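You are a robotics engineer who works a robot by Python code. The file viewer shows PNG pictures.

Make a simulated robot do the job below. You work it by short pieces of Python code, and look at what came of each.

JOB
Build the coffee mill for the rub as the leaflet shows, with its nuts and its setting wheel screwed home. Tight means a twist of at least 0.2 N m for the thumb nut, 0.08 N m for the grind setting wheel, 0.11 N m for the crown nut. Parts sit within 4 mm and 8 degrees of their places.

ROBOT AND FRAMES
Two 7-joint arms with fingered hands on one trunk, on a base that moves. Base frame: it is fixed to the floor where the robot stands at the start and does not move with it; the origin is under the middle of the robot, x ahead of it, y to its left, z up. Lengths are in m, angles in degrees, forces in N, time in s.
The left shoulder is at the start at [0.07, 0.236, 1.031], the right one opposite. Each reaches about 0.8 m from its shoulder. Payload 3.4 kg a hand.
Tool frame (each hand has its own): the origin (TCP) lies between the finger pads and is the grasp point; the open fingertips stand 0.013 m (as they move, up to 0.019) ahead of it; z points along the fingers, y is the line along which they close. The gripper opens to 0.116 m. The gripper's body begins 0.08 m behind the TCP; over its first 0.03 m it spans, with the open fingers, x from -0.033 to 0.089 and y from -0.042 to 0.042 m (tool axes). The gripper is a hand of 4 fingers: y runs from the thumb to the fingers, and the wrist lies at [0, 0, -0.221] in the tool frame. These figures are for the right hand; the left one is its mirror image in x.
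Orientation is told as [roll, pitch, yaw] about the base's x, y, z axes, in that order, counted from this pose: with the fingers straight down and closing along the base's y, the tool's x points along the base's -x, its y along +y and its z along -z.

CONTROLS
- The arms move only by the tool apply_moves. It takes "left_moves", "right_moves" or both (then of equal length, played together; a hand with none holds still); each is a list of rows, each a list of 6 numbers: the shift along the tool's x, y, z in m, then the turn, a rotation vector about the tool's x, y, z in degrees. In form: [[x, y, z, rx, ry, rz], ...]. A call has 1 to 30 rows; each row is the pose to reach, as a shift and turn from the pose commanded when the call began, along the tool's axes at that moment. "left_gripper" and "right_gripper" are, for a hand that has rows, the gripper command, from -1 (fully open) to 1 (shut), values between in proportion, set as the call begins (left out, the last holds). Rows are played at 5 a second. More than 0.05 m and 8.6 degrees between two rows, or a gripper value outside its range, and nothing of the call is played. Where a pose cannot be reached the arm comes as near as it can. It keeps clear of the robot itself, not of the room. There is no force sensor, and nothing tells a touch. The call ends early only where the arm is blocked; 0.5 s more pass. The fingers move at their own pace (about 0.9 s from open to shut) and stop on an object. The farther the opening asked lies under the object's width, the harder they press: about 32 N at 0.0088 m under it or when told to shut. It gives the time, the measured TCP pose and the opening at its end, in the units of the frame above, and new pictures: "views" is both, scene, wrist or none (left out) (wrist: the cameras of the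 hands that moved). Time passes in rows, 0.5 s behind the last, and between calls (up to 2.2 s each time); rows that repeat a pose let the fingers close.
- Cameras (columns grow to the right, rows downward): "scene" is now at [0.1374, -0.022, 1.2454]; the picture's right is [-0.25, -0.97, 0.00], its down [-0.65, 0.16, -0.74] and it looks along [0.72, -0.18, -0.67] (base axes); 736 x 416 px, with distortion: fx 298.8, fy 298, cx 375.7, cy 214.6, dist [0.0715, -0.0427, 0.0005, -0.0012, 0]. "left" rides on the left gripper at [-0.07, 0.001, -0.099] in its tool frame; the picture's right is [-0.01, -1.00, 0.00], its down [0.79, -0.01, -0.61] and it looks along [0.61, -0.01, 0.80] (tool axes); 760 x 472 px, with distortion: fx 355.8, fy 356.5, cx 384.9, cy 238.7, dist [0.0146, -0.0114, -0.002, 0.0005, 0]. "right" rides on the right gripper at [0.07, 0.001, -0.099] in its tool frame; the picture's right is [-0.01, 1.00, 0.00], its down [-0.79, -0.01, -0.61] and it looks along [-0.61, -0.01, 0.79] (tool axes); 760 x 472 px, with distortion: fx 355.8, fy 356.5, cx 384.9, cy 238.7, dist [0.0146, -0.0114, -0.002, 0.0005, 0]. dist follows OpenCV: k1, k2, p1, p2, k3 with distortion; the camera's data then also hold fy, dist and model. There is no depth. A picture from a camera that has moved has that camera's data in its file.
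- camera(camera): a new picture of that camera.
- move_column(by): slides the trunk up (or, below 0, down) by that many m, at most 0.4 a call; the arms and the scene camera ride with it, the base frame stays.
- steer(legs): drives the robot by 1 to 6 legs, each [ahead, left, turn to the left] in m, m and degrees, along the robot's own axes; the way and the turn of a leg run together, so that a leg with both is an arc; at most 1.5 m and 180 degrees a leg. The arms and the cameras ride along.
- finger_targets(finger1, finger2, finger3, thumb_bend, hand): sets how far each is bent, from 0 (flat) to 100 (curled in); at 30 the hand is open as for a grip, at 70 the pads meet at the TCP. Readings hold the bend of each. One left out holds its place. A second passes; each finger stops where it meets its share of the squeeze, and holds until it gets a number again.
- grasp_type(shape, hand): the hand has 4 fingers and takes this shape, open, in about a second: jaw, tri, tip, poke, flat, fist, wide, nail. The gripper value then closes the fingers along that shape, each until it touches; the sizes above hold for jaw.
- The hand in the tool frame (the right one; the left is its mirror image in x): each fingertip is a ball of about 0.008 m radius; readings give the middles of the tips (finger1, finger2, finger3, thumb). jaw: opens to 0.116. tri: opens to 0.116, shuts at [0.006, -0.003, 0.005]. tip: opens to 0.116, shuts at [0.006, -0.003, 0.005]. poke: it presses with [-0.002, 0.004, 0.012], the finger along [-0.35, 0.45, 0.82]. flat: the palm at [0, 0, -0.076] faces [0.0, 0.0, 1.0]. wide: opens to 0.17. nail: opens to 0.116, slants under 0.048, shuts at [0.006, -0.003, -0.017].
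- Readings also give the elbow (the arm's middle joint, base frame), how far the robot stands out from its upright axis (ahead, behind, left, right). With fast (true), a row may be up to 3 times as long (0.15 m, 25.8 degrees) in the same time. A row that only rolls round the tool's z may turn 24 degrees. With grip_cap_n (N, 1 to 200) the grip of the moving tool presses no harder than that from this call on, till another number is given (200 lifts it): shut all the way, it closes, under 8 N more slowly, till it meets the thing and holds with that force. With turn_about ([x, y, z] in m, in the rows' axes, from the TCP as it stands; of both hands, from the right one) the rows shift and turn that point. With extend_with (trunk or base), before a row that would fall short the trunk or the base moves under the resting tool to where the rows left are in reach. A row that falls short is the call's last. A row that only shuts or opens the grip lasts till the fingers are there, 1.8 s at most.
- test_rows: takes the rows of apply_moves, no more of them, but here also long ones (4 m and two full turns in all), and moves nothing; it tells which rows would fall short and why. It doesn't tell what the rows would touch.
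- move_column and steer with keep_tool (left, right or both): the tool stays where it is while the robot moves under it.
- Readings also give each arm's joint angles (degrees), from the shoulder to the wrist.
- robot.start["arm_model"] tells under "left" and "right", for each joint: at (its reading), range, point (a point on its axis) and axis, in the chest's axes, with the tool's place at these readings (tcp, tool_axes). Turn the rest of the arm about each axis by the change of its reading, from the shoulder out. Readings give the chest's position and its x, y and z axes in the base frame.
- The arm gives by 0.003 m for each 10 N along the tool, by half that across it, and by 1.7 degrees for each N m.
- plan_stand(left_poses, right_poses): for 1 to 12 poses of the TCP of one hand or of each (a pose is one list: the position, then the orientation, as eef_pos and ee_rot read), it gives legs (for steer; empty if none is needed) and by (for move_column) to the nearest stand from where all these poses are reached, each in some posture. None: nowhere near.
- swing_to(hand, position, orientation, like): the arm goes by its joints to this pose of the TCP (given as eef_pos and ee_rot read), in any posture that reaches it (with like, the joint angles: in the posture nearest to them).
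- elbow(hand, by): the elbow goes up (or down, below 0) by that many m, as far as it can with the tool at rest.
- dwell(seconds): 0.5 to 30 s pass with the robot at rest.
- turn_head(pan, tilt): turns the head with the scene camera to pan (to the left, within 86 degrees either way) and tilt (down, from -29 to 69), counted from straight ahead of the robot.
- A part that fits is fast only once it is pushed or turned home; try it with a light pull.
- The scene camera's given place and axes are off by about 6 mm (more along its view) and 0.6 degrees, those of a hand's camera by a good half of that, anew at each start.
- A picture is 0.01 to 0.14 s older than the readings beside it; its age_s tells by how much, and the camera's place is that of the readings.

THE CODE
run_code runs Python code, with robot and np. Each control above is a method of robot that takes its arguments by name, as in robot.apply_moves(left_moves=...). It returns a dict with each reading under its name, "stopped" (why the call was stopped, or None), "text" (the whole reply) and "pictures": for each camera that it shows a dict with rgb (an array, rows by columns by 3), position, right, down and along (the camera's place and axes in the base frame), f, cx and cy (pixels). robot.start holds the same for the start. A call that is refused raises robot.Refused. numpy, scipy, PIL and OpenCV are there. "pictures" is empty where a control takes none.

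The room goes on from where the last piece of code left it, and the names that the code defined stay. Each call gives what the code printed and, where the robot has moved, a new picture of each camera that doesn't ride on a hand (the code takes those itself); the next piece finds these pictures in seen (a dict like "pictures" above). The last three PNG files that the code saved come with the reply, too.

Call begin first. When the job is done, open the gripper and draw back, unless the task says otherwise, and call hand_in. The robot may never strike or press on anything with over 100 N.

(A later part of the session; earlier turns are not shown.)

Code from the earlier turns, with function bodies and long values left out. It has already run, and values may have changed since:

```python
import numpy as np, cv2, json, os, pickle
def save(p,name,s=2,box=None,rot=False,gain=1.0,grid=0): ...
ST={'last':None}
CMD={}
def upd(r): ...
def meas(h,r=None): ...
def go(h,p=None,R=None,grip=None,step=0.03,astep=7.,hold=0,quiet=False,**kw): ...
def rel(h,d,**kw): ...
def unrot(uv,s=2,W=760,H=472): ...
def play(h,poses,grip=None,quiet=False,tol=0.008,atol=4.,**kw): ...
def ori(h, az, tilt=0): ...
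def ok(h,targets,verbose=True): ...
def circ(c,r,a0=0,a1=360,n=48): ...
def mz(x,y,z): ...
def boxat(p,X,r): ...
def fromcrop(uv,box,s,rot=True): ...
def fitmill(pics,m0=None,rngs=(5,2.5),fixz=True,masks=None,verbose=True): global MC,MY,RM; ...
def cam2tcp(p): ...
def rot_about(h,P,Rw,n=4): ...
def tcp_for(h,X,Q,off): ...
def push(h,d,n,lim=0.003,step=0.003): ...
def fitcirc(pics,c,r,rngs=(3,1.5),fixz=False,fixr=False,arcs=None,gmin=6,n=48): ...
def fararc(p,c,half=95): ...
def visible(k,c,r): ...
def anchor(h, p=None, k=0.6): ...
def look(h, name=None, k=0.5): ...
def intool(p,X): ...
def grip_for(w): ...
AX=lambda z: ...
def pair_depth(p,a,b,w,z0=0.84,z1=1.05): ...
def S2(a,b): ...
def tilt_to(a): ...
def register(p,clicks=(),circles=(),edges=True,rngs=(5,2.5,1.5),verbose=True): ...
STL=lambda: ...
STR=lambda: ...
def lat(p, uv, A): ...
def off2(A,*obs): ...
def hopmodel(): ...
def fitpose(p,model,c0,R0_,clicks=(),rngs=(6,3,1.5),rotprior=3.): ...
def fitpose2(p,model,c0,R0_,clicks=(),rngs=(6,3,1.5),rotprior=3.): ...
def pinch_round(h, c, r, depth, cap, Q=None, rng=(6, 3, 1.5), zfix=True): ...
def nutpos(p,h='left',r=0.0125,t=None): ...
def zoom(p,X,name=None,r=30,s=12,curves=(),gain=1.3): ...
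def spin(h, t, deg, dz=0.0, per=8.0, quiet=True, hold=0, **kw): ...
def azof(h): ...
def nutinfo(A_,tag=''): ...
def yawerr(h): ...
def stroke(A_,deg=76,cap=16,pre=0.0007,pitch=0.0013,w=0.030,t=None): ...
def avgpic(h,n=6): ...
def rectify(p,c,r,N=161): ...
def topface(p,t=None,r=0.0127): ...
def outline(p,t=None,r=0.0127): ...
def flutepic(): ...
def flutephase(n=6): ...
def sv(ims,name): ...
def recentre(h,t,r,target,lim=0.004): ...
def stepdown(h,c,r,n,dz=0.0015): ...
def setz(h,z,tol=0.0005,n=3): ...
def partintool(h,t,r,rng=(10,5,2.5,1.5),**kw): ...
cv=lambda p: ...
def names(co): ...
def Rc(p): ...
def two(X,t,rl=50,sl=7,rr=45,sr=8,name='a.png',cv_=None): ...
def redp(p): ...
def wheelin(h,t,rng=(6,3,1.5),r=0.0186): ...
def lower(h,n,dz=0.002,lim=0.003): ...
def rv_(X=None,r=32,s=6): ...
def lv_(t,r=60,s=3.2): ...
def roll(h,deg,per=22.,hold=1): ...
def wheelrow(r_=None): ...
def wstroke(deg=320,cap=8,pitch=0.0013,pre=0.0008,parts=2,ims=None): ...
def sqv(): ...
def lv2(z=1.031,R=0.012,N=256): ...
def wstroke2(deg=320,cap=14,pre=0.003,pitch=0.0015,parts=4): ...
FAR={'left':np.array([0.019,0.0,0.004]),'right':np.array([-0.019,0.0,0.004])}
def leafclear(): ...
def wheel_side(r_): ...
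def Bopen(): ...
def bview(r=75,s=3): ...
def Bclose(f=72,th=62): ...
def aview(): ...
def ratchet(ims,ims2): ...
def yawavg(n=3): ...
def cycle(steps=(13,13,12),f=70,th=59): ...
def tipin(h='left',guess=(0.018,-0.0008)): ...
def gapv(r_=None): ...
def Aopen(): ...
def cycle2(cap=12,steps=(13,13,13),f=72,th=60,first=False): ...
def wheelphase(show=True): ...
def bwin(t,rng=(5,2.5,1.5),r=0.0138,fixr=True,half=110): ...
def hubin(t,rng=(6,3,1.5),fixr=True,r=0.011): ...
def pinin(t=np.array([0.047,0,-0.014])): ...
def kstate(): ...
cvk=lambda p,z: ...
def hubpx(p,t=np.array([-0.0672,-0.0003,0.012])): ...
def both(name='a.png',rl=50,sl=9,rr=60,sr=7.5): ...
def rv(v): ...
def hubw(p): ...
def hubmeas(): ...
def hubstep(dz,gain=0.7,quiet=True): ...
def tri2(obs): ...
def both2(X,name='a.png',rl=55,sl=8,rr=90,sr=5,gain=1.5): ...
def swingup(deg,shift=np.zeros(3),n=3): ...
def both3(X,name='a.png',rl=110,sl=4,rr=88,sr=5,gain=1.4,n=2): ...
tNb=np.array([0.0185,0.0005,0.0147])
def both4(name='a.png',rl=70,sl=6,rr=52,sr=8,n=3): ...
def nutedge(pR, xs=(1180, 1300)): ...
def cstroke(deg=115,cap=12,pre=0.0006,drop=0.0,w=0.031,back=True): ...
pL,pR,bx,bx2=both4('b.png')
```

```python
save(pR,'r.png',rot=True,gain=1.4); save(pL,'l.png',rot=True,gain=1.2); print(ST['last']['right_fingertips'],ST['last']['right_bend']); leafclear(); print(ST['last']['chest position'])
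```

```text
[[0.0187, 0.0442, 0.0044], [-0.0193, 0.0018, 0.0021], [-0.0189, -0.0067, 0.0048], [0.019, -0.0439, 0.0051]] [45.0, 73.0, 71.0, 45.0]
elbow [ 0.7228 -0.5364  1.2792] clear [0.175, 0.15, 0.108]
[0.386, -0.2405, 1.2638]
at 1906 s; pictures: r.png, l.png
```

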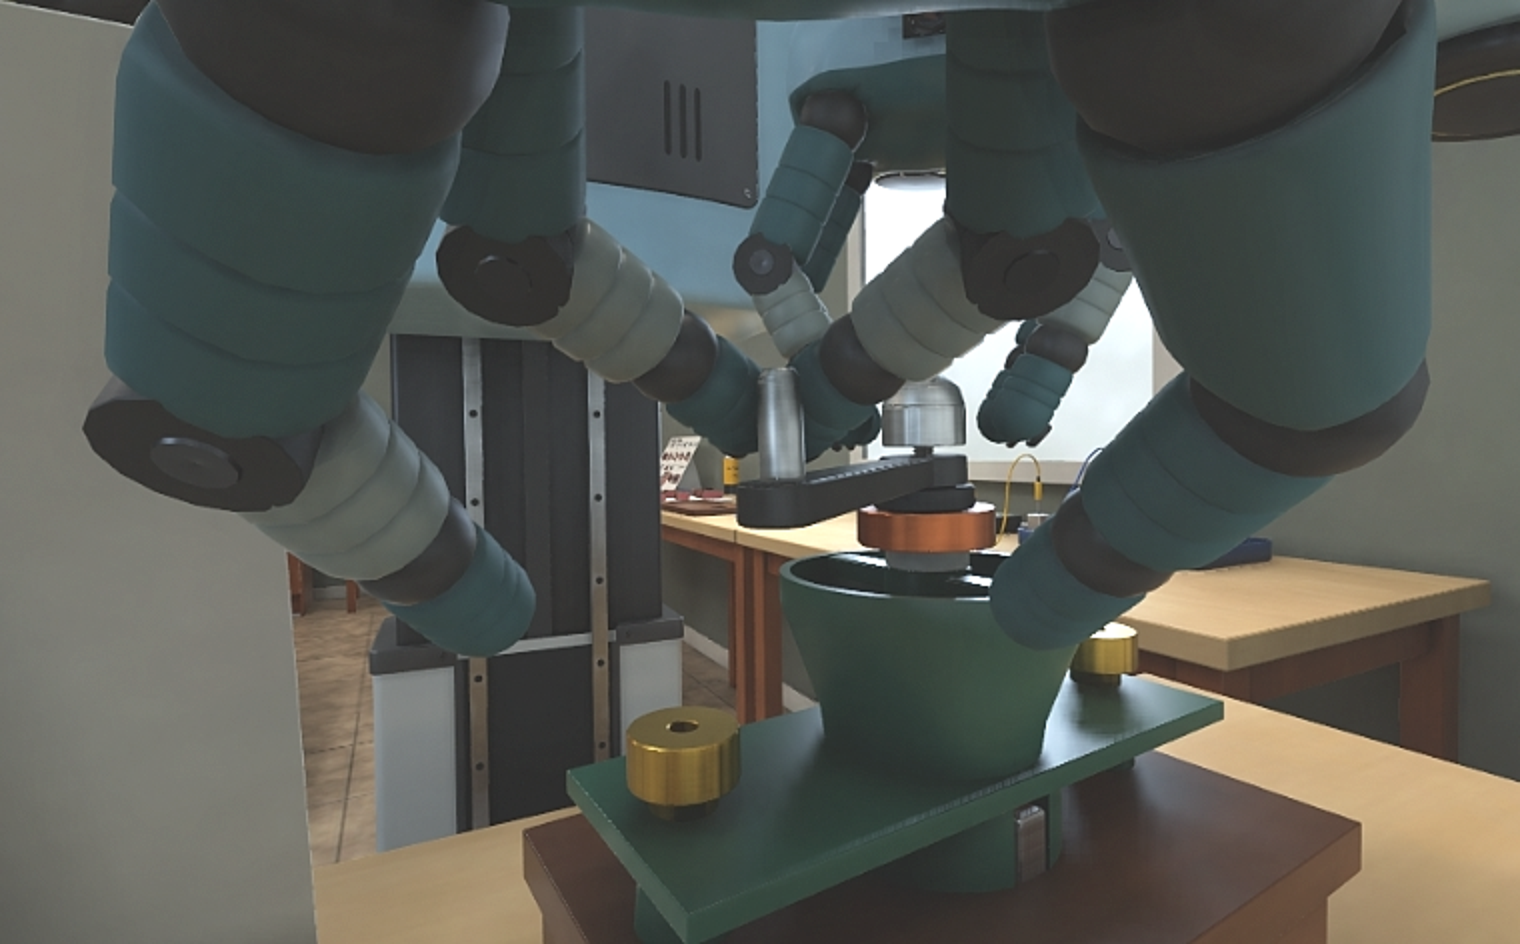

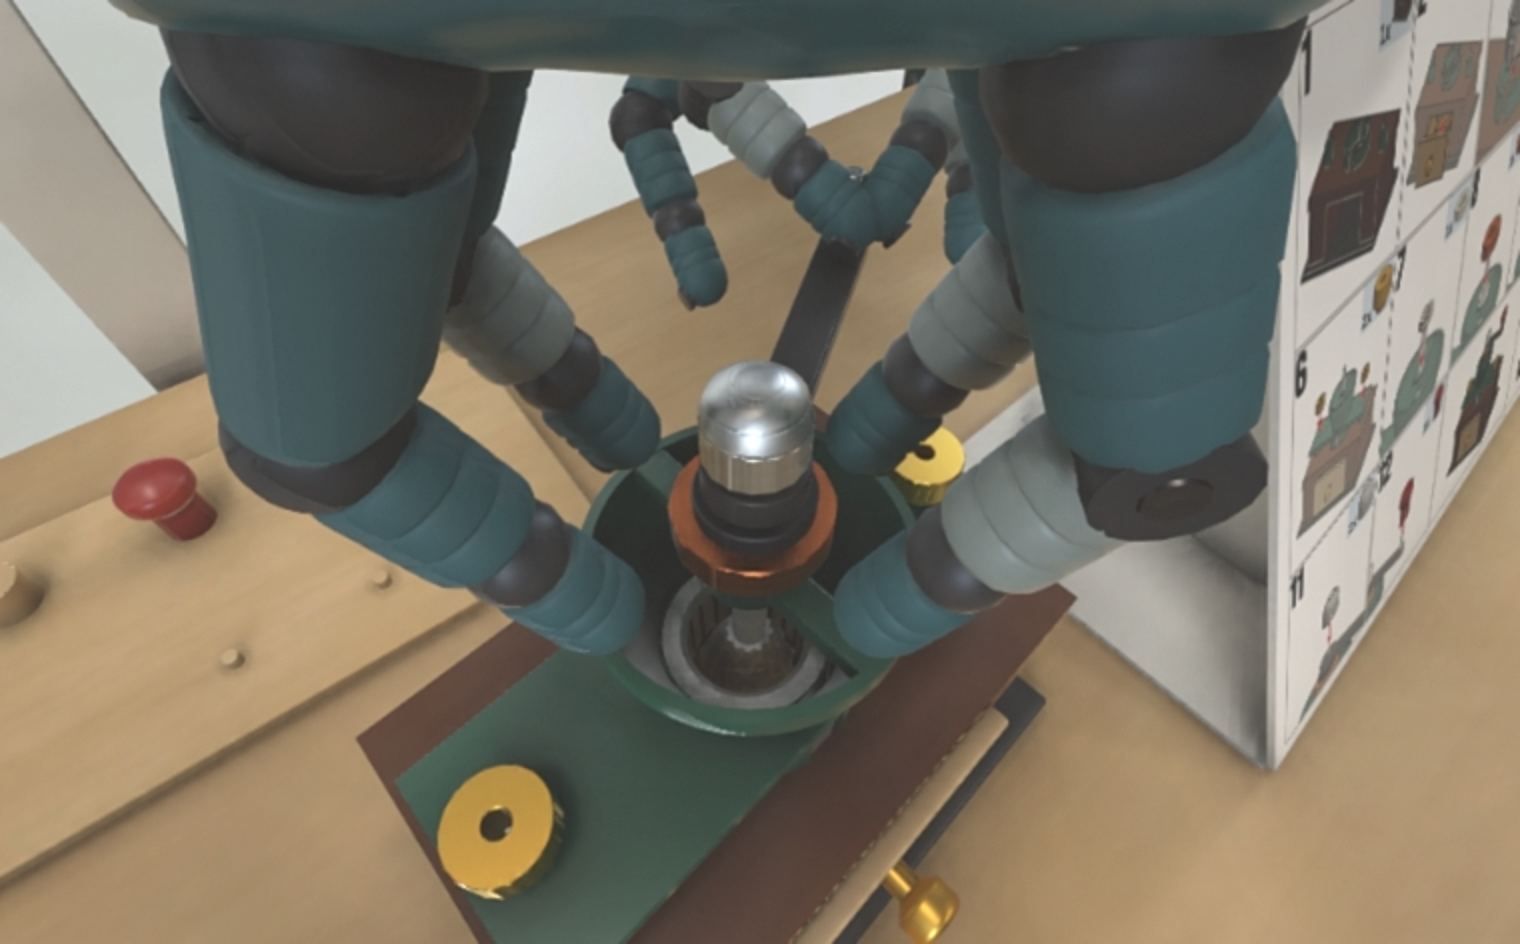

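```python
r=robot.finger_targets(finger2=60,finger3=60,hand='right'); upd(r); print(r['right_fingertips'])
upd(robot.dwell(seconds=0.5))
pL=avgpic('left',2); pR=avgpic('right',2); save(pR,'r.png',rot=True,gain=1.4); save(pL,'l.png',rot=True,gain=1.2); print(meas('right')[0]-CMD['right'][0])
```

```text
[[0.0187, 0.0442, 0.0044], [-0.0189, 0.0227, 0.0046], [-0.0188, -0.022, 0.0042], [0.019, -0.0439, 0.0051]]
[-0.0001  0.0009 -0.002 ]
at 1907 s; pictures: scene, r.png, l.png
```

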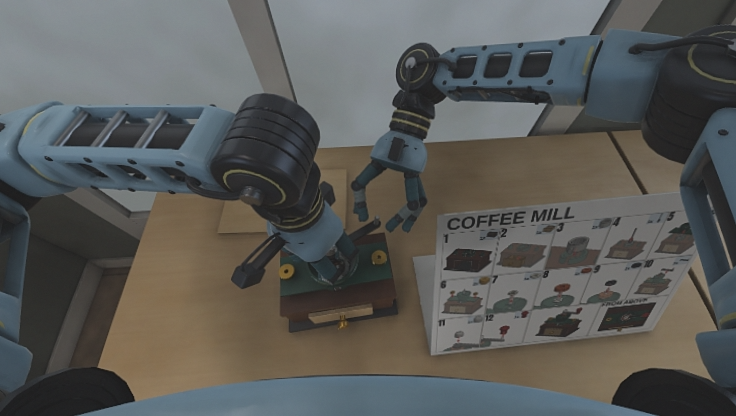

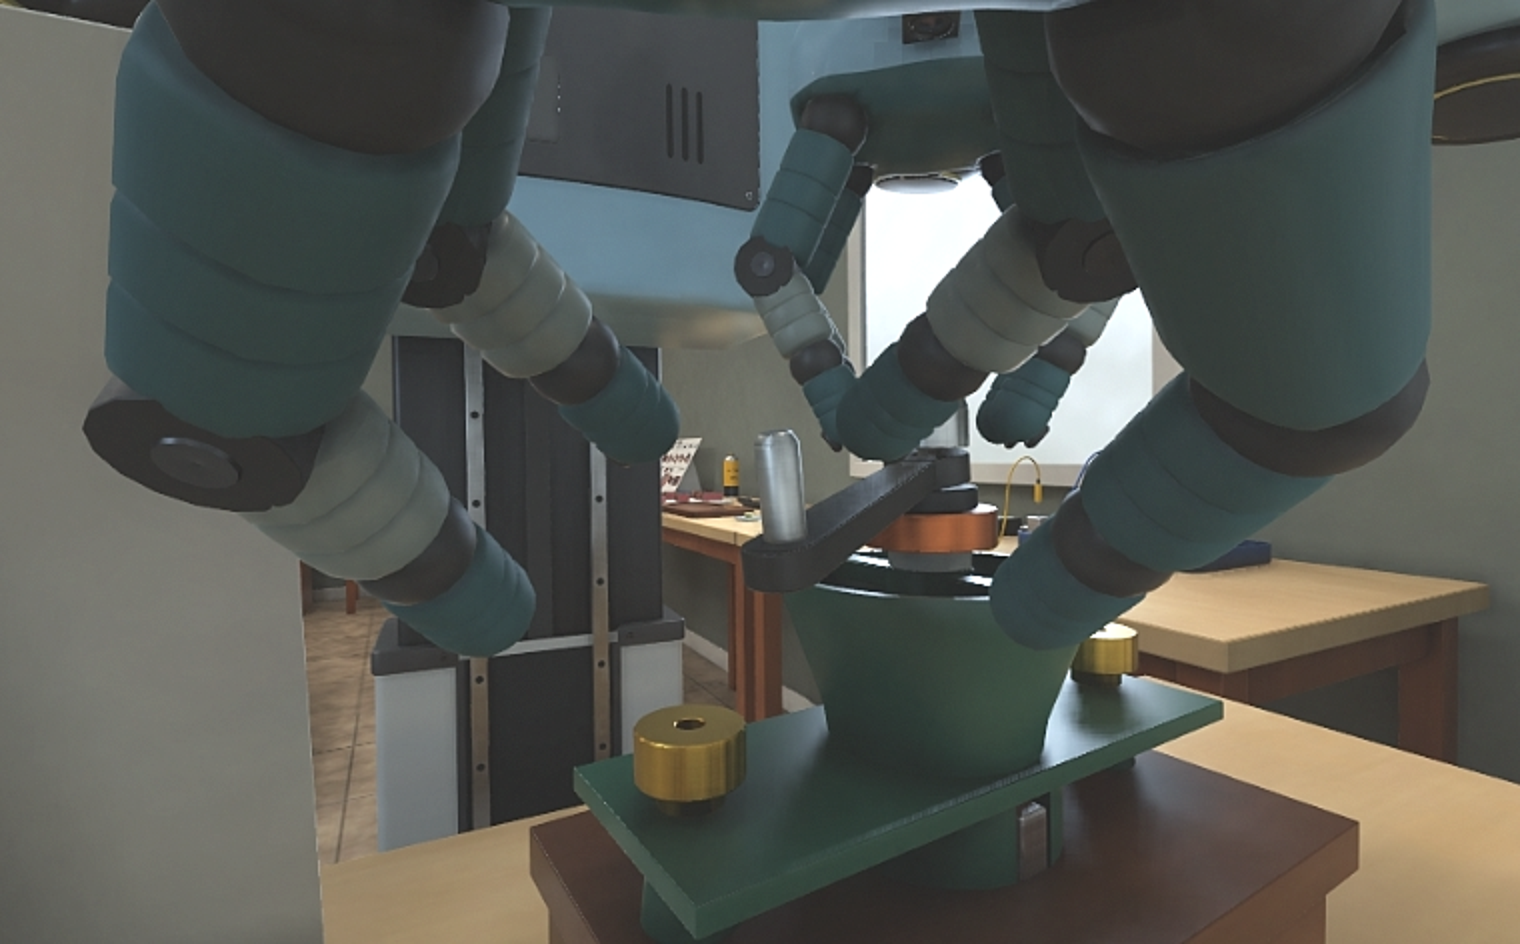

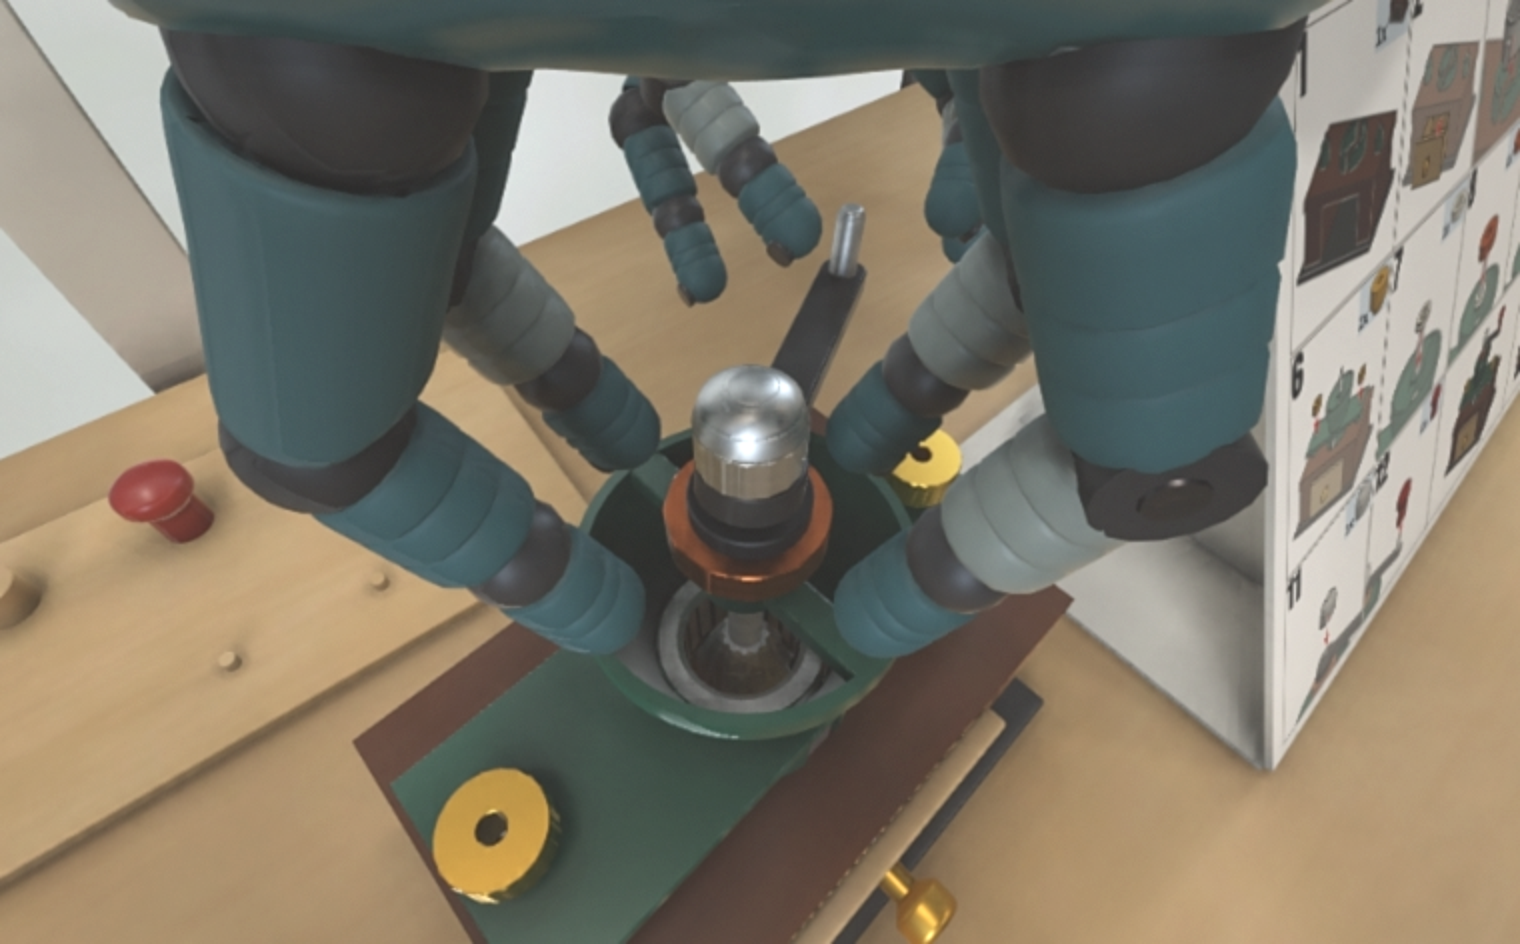

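```python
PT3,res=tri2([(pR,unrot((777,434))),(pL,unrot((851,208)))]); print(PT3,res)
AX=np.array([0.6812,-0.1706,0])
d=PT3-AX; caz=np.degrees(np.arctan2(d[1],d[0])); print(caz,np.hypot(*d[:2]))
def U(a): return np.array([np.cos(np.radians(a)),np.sin(np.radians(a)),0.])
droop=np.degrees(np.arcsin((1.0495-PT3[2])/0.0745)); print('droop',droop)
RG=0.071
def armpt(a,dr): return AX+RG*U(a)+[0,0,1.0275-(RG-0.012)*np.sin(np.radians(dr))]
Qh1=ori('right',150,-55)
P1=tcp_for('right',armpt(caz,droop),Qh1,FAR['right']); P2=tcp_for('right',armpt(-30,droop),Qh1,FAR['right'])
print(P1,P2,ok('right',[(P1,Qh1),(P2,Qh1)]))
go('right',P1,Qh1,step=0.005,astep=3,hold=1); leafclear()
pL=avgpic('left',2); pR=avgpic('right',2); save(pR,'r.png',rot=True,gain=1.4); save(pL,'l.png',rot=True,gain=1.2)
```

```text
[ 0.7366 -0.2435  1.0385] [-1.5 -0.8 -2.4  1.1]
-52.76403803795973 0.09154299865760494
droop 8.489083549096856
[ 0.7364 -0.2342  1.0055] [ 0.755  -0.2132  1.0055] True
t=1909.4 right pos=[ 0.7369 -0.2339  1.0047] rot=[0.8, -55.0, 149.5] err_mm=[ 0.5  0.3 -0.8] erot=[-0.4  0.2  0.2] w=0.0723 bend=[45.0, 60.0, 60.0, 45.0] J=[91.2, 19.4, -115.7, 79.0, -26.9, 77.9, -21.2] stop=None
elbow [ 0.7208 -0.5451  1.2581] clear [0.154, 0.125, 0.122]
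at 1909 s; pictures: scene, r.png, l.png
```

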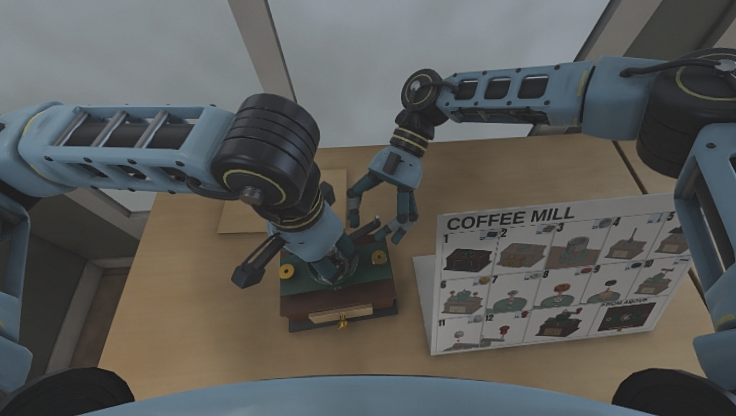

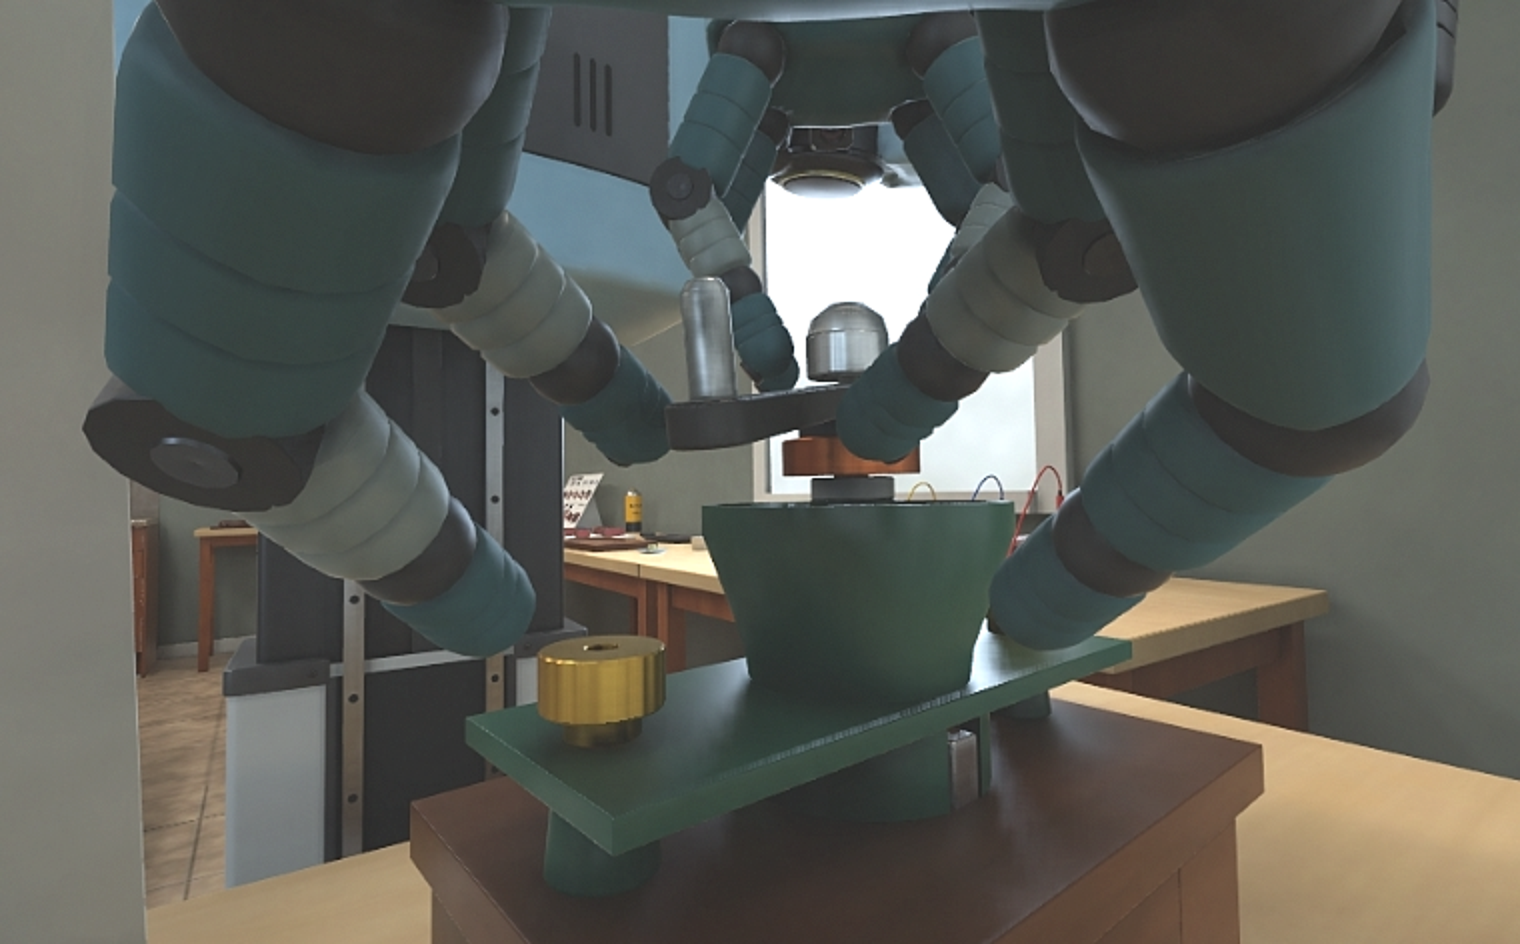

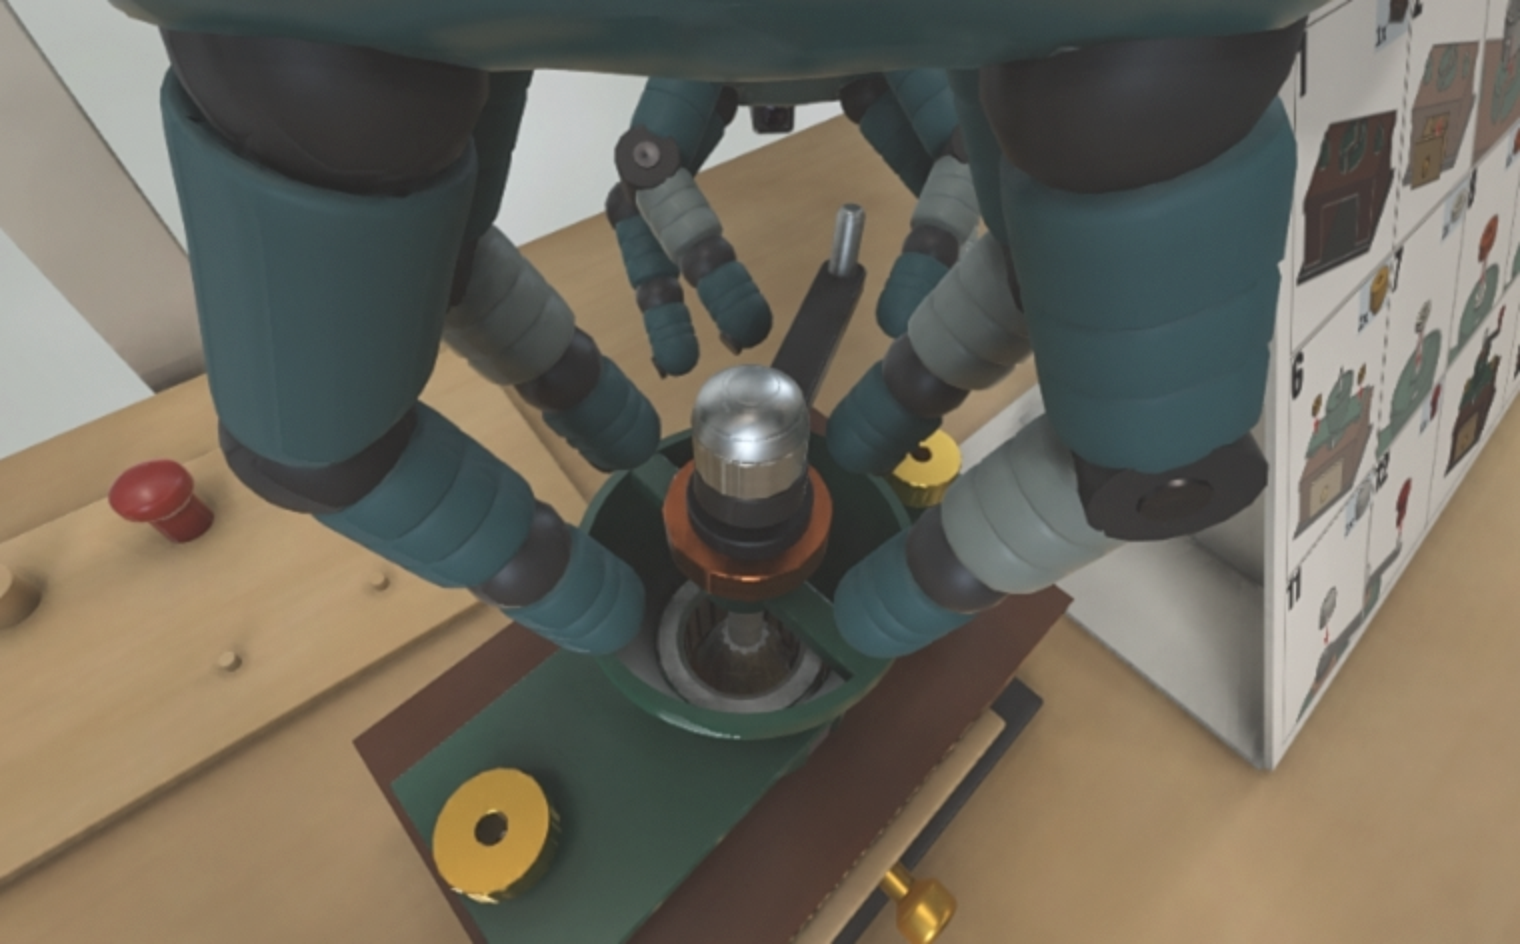

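```python
r=robot.finger_targets(finger2=63,finger3=63,hand='right'); upd(r)
ps=[(tcp_for('right',armpt(a,droop),Qh1,FAR['right']),Qh1) for a in np.linspace(caz,-27,9)[1:]]
play('right',ps+[ps[-1]],quiet=False)
go('right',P2,Qh1,step=0.003,hold=1); leafclear()
pL=avgpic('left',2); pR=avgpic('right',2); save(pR,'r.png',rot=True,gain=1.4); save(pL,'l.png',rot=True,gain=1.2)
```

```text
t=1912.4 right pos=[ 0.7561 -0.2096  1.0052] rot=[0.8, -55.0, 149.5] err_mm=[-0.6  0.3 -0.3] erot=[-0.4  0.2  0.2] w=0.0723 bend=[45.0, 63.0, 63.0, 45.0] J=[89.1, 12.8, -114.1, 68.9, -26.1, 81.4, -21.6] stop=None
t=1913.3 right pos=[ 0.7557 -0.2132  1.0044] rot=[0.7, -55.2, 149.6] err_mm=[ 0.7 -0.  -1.1] erot=[-0.2  0.4  0.2] w=0.0723 bend=[45.0, 63.0, 63.0, 45.0] J=[89.3, 13.6, -114.2, 70.0, -26.3, 81.1, -21.6] stop=None
elbow [ 0.7274 -0.5177  1.247 ] clear [0.143, 0.126, 0.147]
at 1913 s; pictures: scene, r.png, l.png
```

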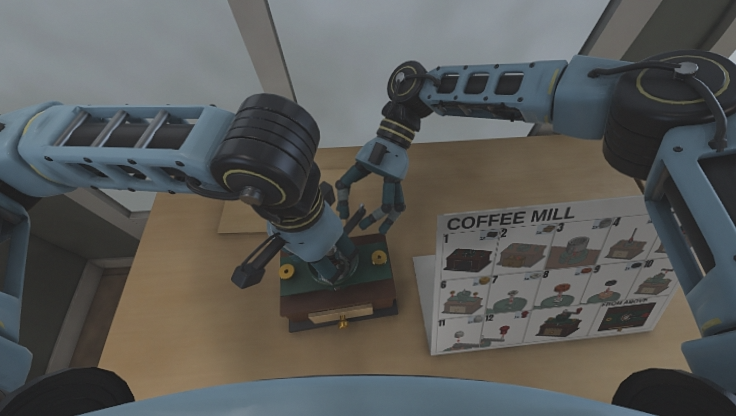

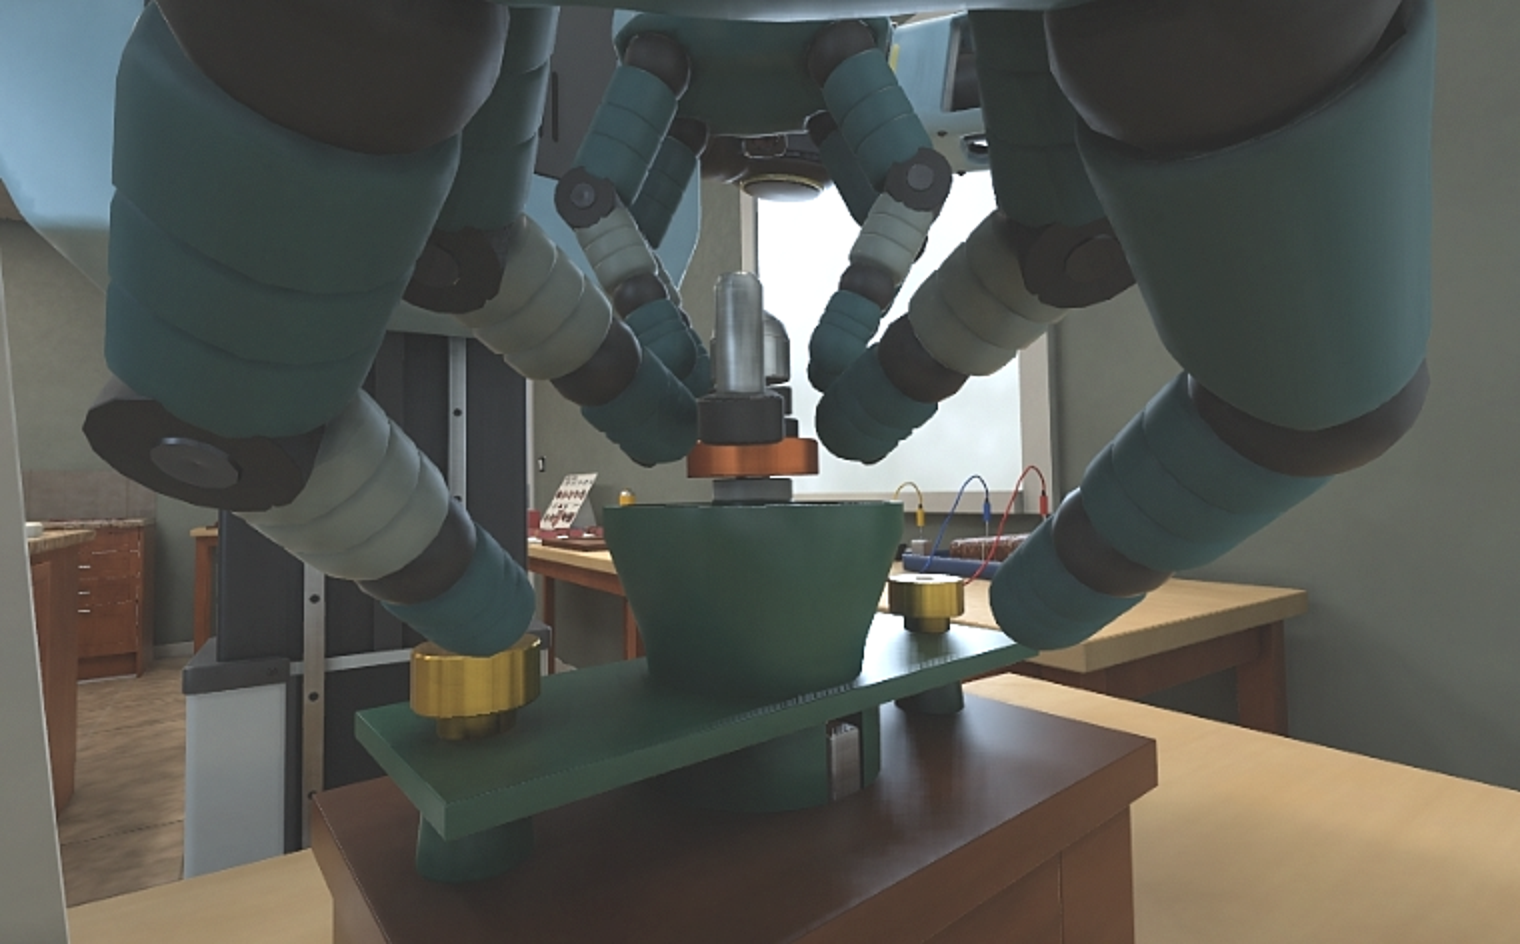

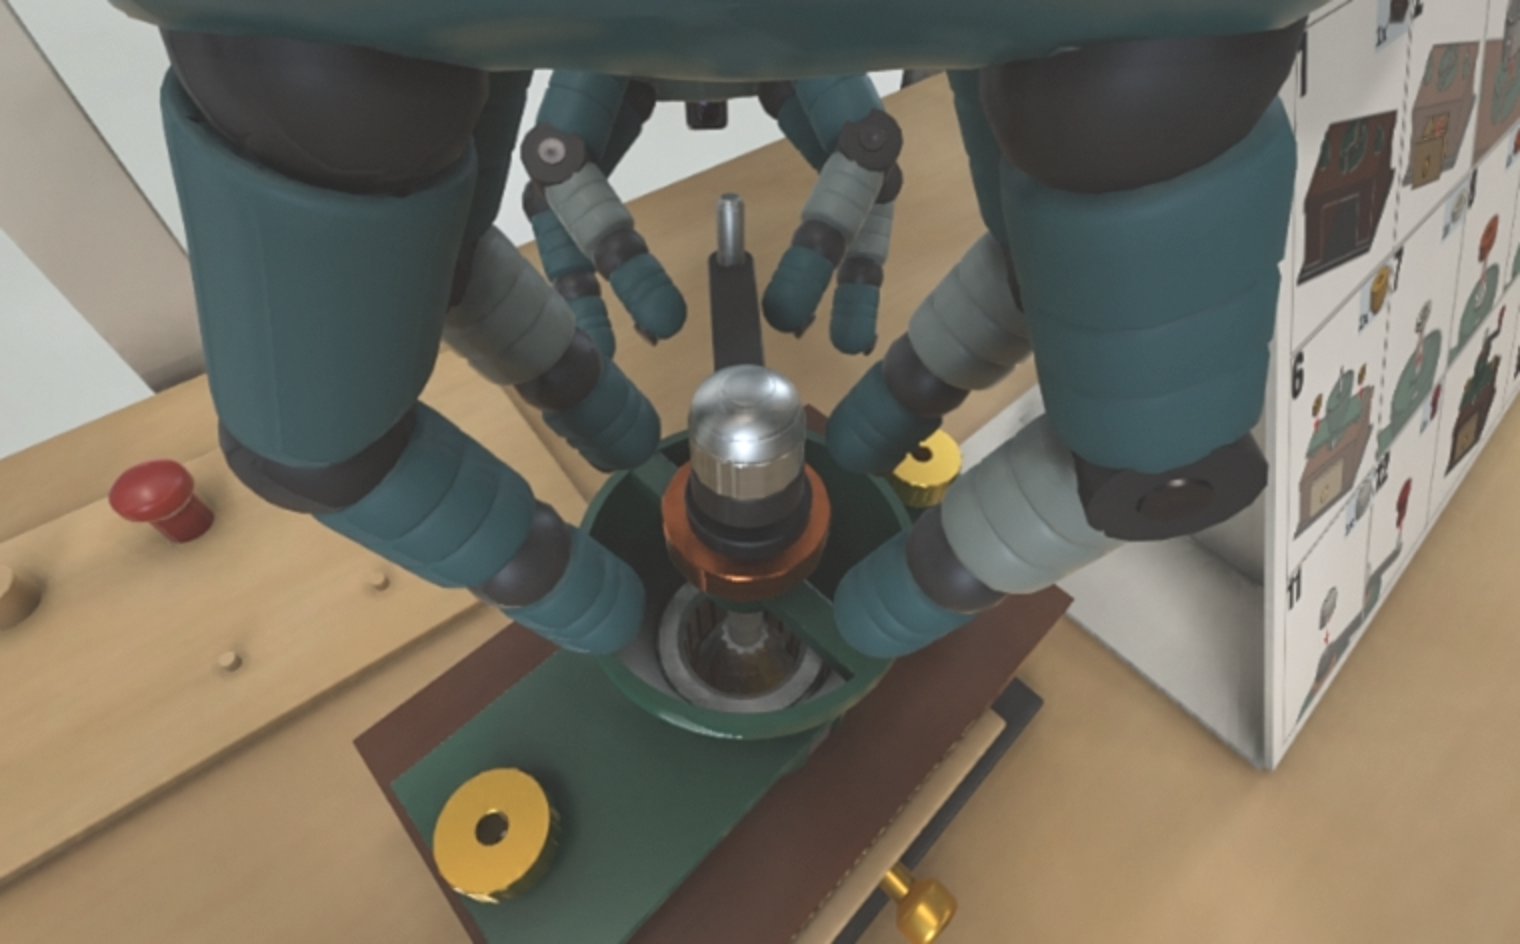

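```python
r=robot.finger_targets(finger2=71,finger3=71,hand='right'); upd(r); print(r['right_fingertips'],r['right_bend'])
caz=-30.5; uc=U(caz); vc=np.cross([0,0,1],uc); piv=AX+[0,0,1.0235]+0.012*uc
swingup(8.0,-0.001*uc,n=5); print(ST['last']['right_fingertips']); leafclear()
pL=avgpic('left',2); pR=avgpic('right',2); save(pL,'l.png',rot=True,gain=1.2)
im,bx=zoom(pR,AX+[0,0,1.03],r=90,s=6,gain=1.6); sv([im],'a.png')
```

```text
[[0.0187, 0.0442, 0.0044], [-0.0192, 0.0115, 0.0061], [-0.0189, -0.0116, 0.0065], [0.019, -0.0439, 0.0051]] [45.0, 67.0, 66.0, 45.0]
t=1915.8 right pos=[ 0.7562 -0.2119  1.0153] rot=[0.5, -46.9, 149.7] err_mm=[ 0.6  1.7 -0.6] erot=[-0.3  0.   0.1] w=0.0723 bend=[45.0, 66.0, 66.0, 45.0] J=[94.5, 14.9, -115.1, 77.1, -31.0, 75.6, -16.8] stop=None
[[0.0187, 0.0442, 0.0044], [-0.0192, 0.0115, 0.0061], [-0.0195, -0.0121, 0.0066], [0.019, -0.0439, 0.0051]]
elbow [ 0.7211 -0.5244  1.2782] clear [0.174, 0.15, 0.139]
at 1916 s; pictures: scene, l.png, a.png
```

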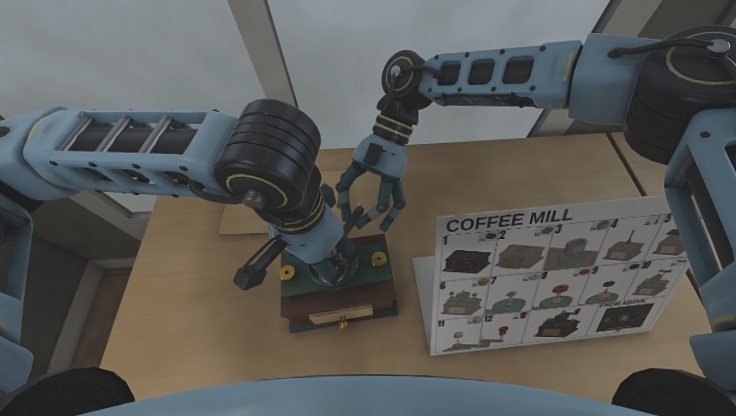

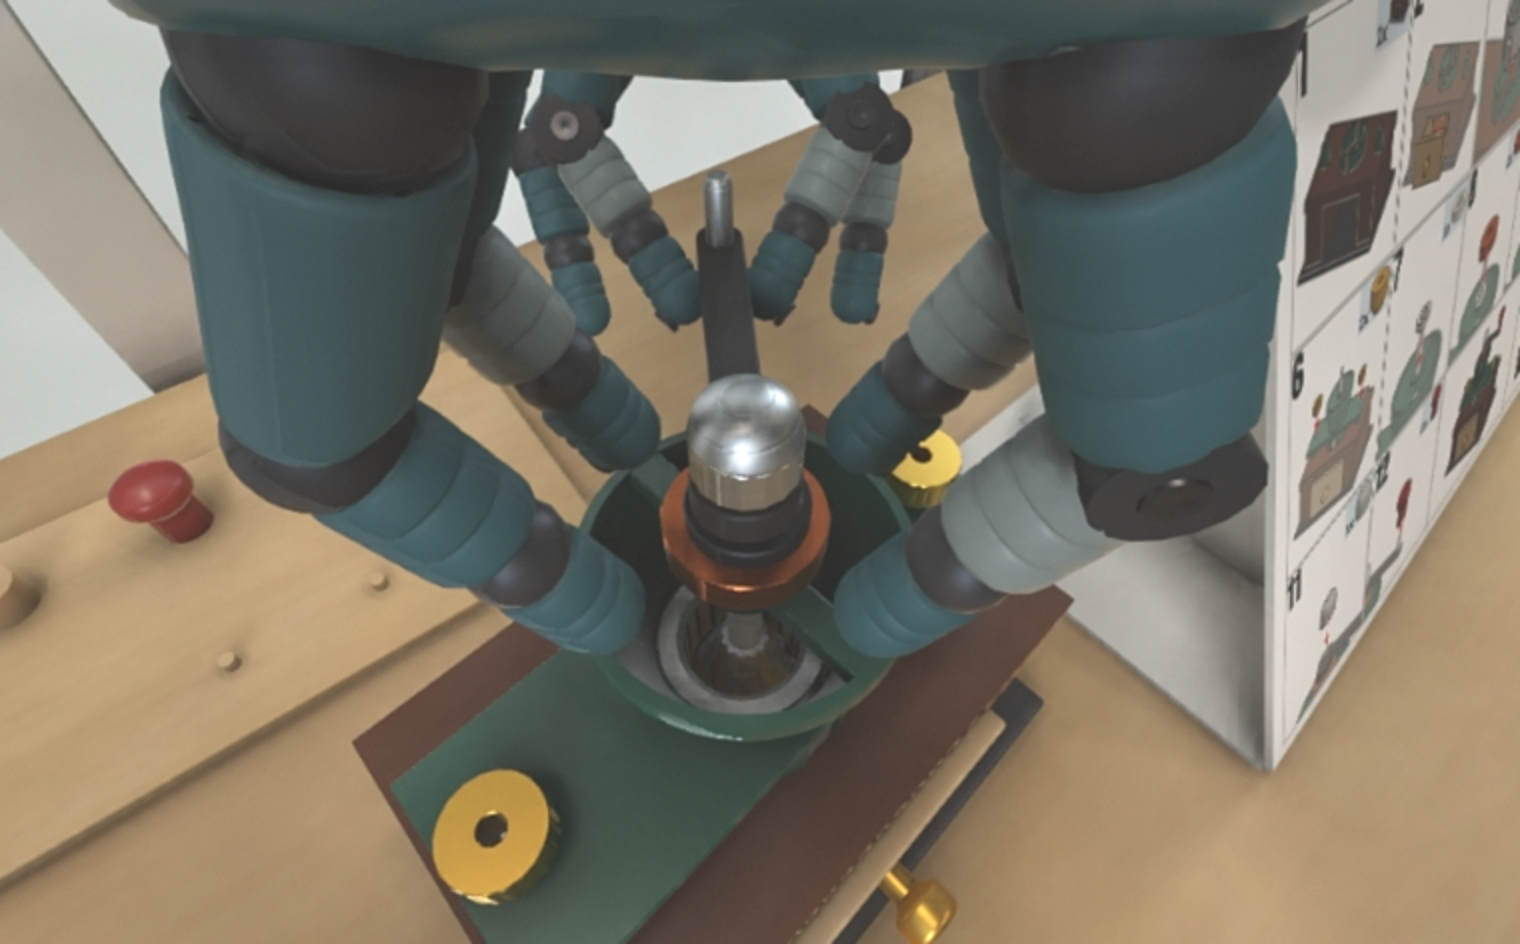

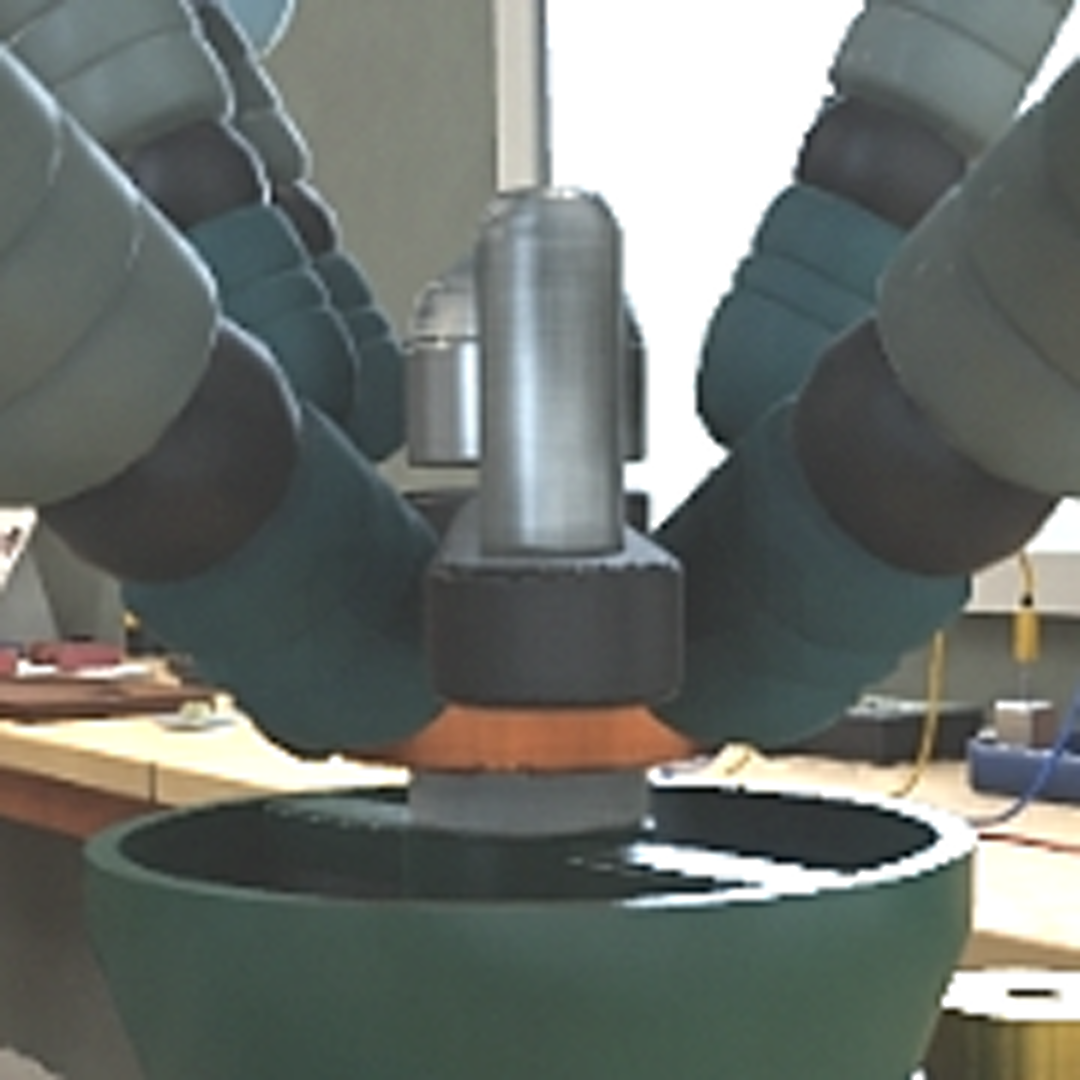

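```python
def nutin(zb,p=None):
    p=avgpic('left',2) if p is None else p; a=azof('left')
    c=p['T']+p['TQ']@np.array([0.0185,0.0005,zb])
    x,e=fitcirc([p],c,0.0115,rngs=(6,3,1.5),fixz=True,fixr=True,arcs=[(a+110,a+250)]); return intool(p,x[:3]).round(4),round(e,2),p,x
t_,e_,p_,x_=nutin(0.0145); print(t_,e_,pR['position'])
im,bx=zoom(p_,x_[:3],r=70,s=6,gain=1.3,curves=[circ(x_[:3],0.0115)[0],circ(x_[:3]+[0,0,0.0113],0.0115)[0]]); sv([im],'a.png')
def gapR(show=None):
    q=avgpic('right',3); im,_=zoom(q,AX+[0,0,1.03],r=40,s=12,gain=1.5)
    if show: sv([im],show)
    return im
g0=gapR('b.png')
```

```text
[0.0181 0.0009 0.0145] 0.15 [ 0.8561 -0.2737  1.0314]
at 1916 s; pictures: a.png, b.png
```

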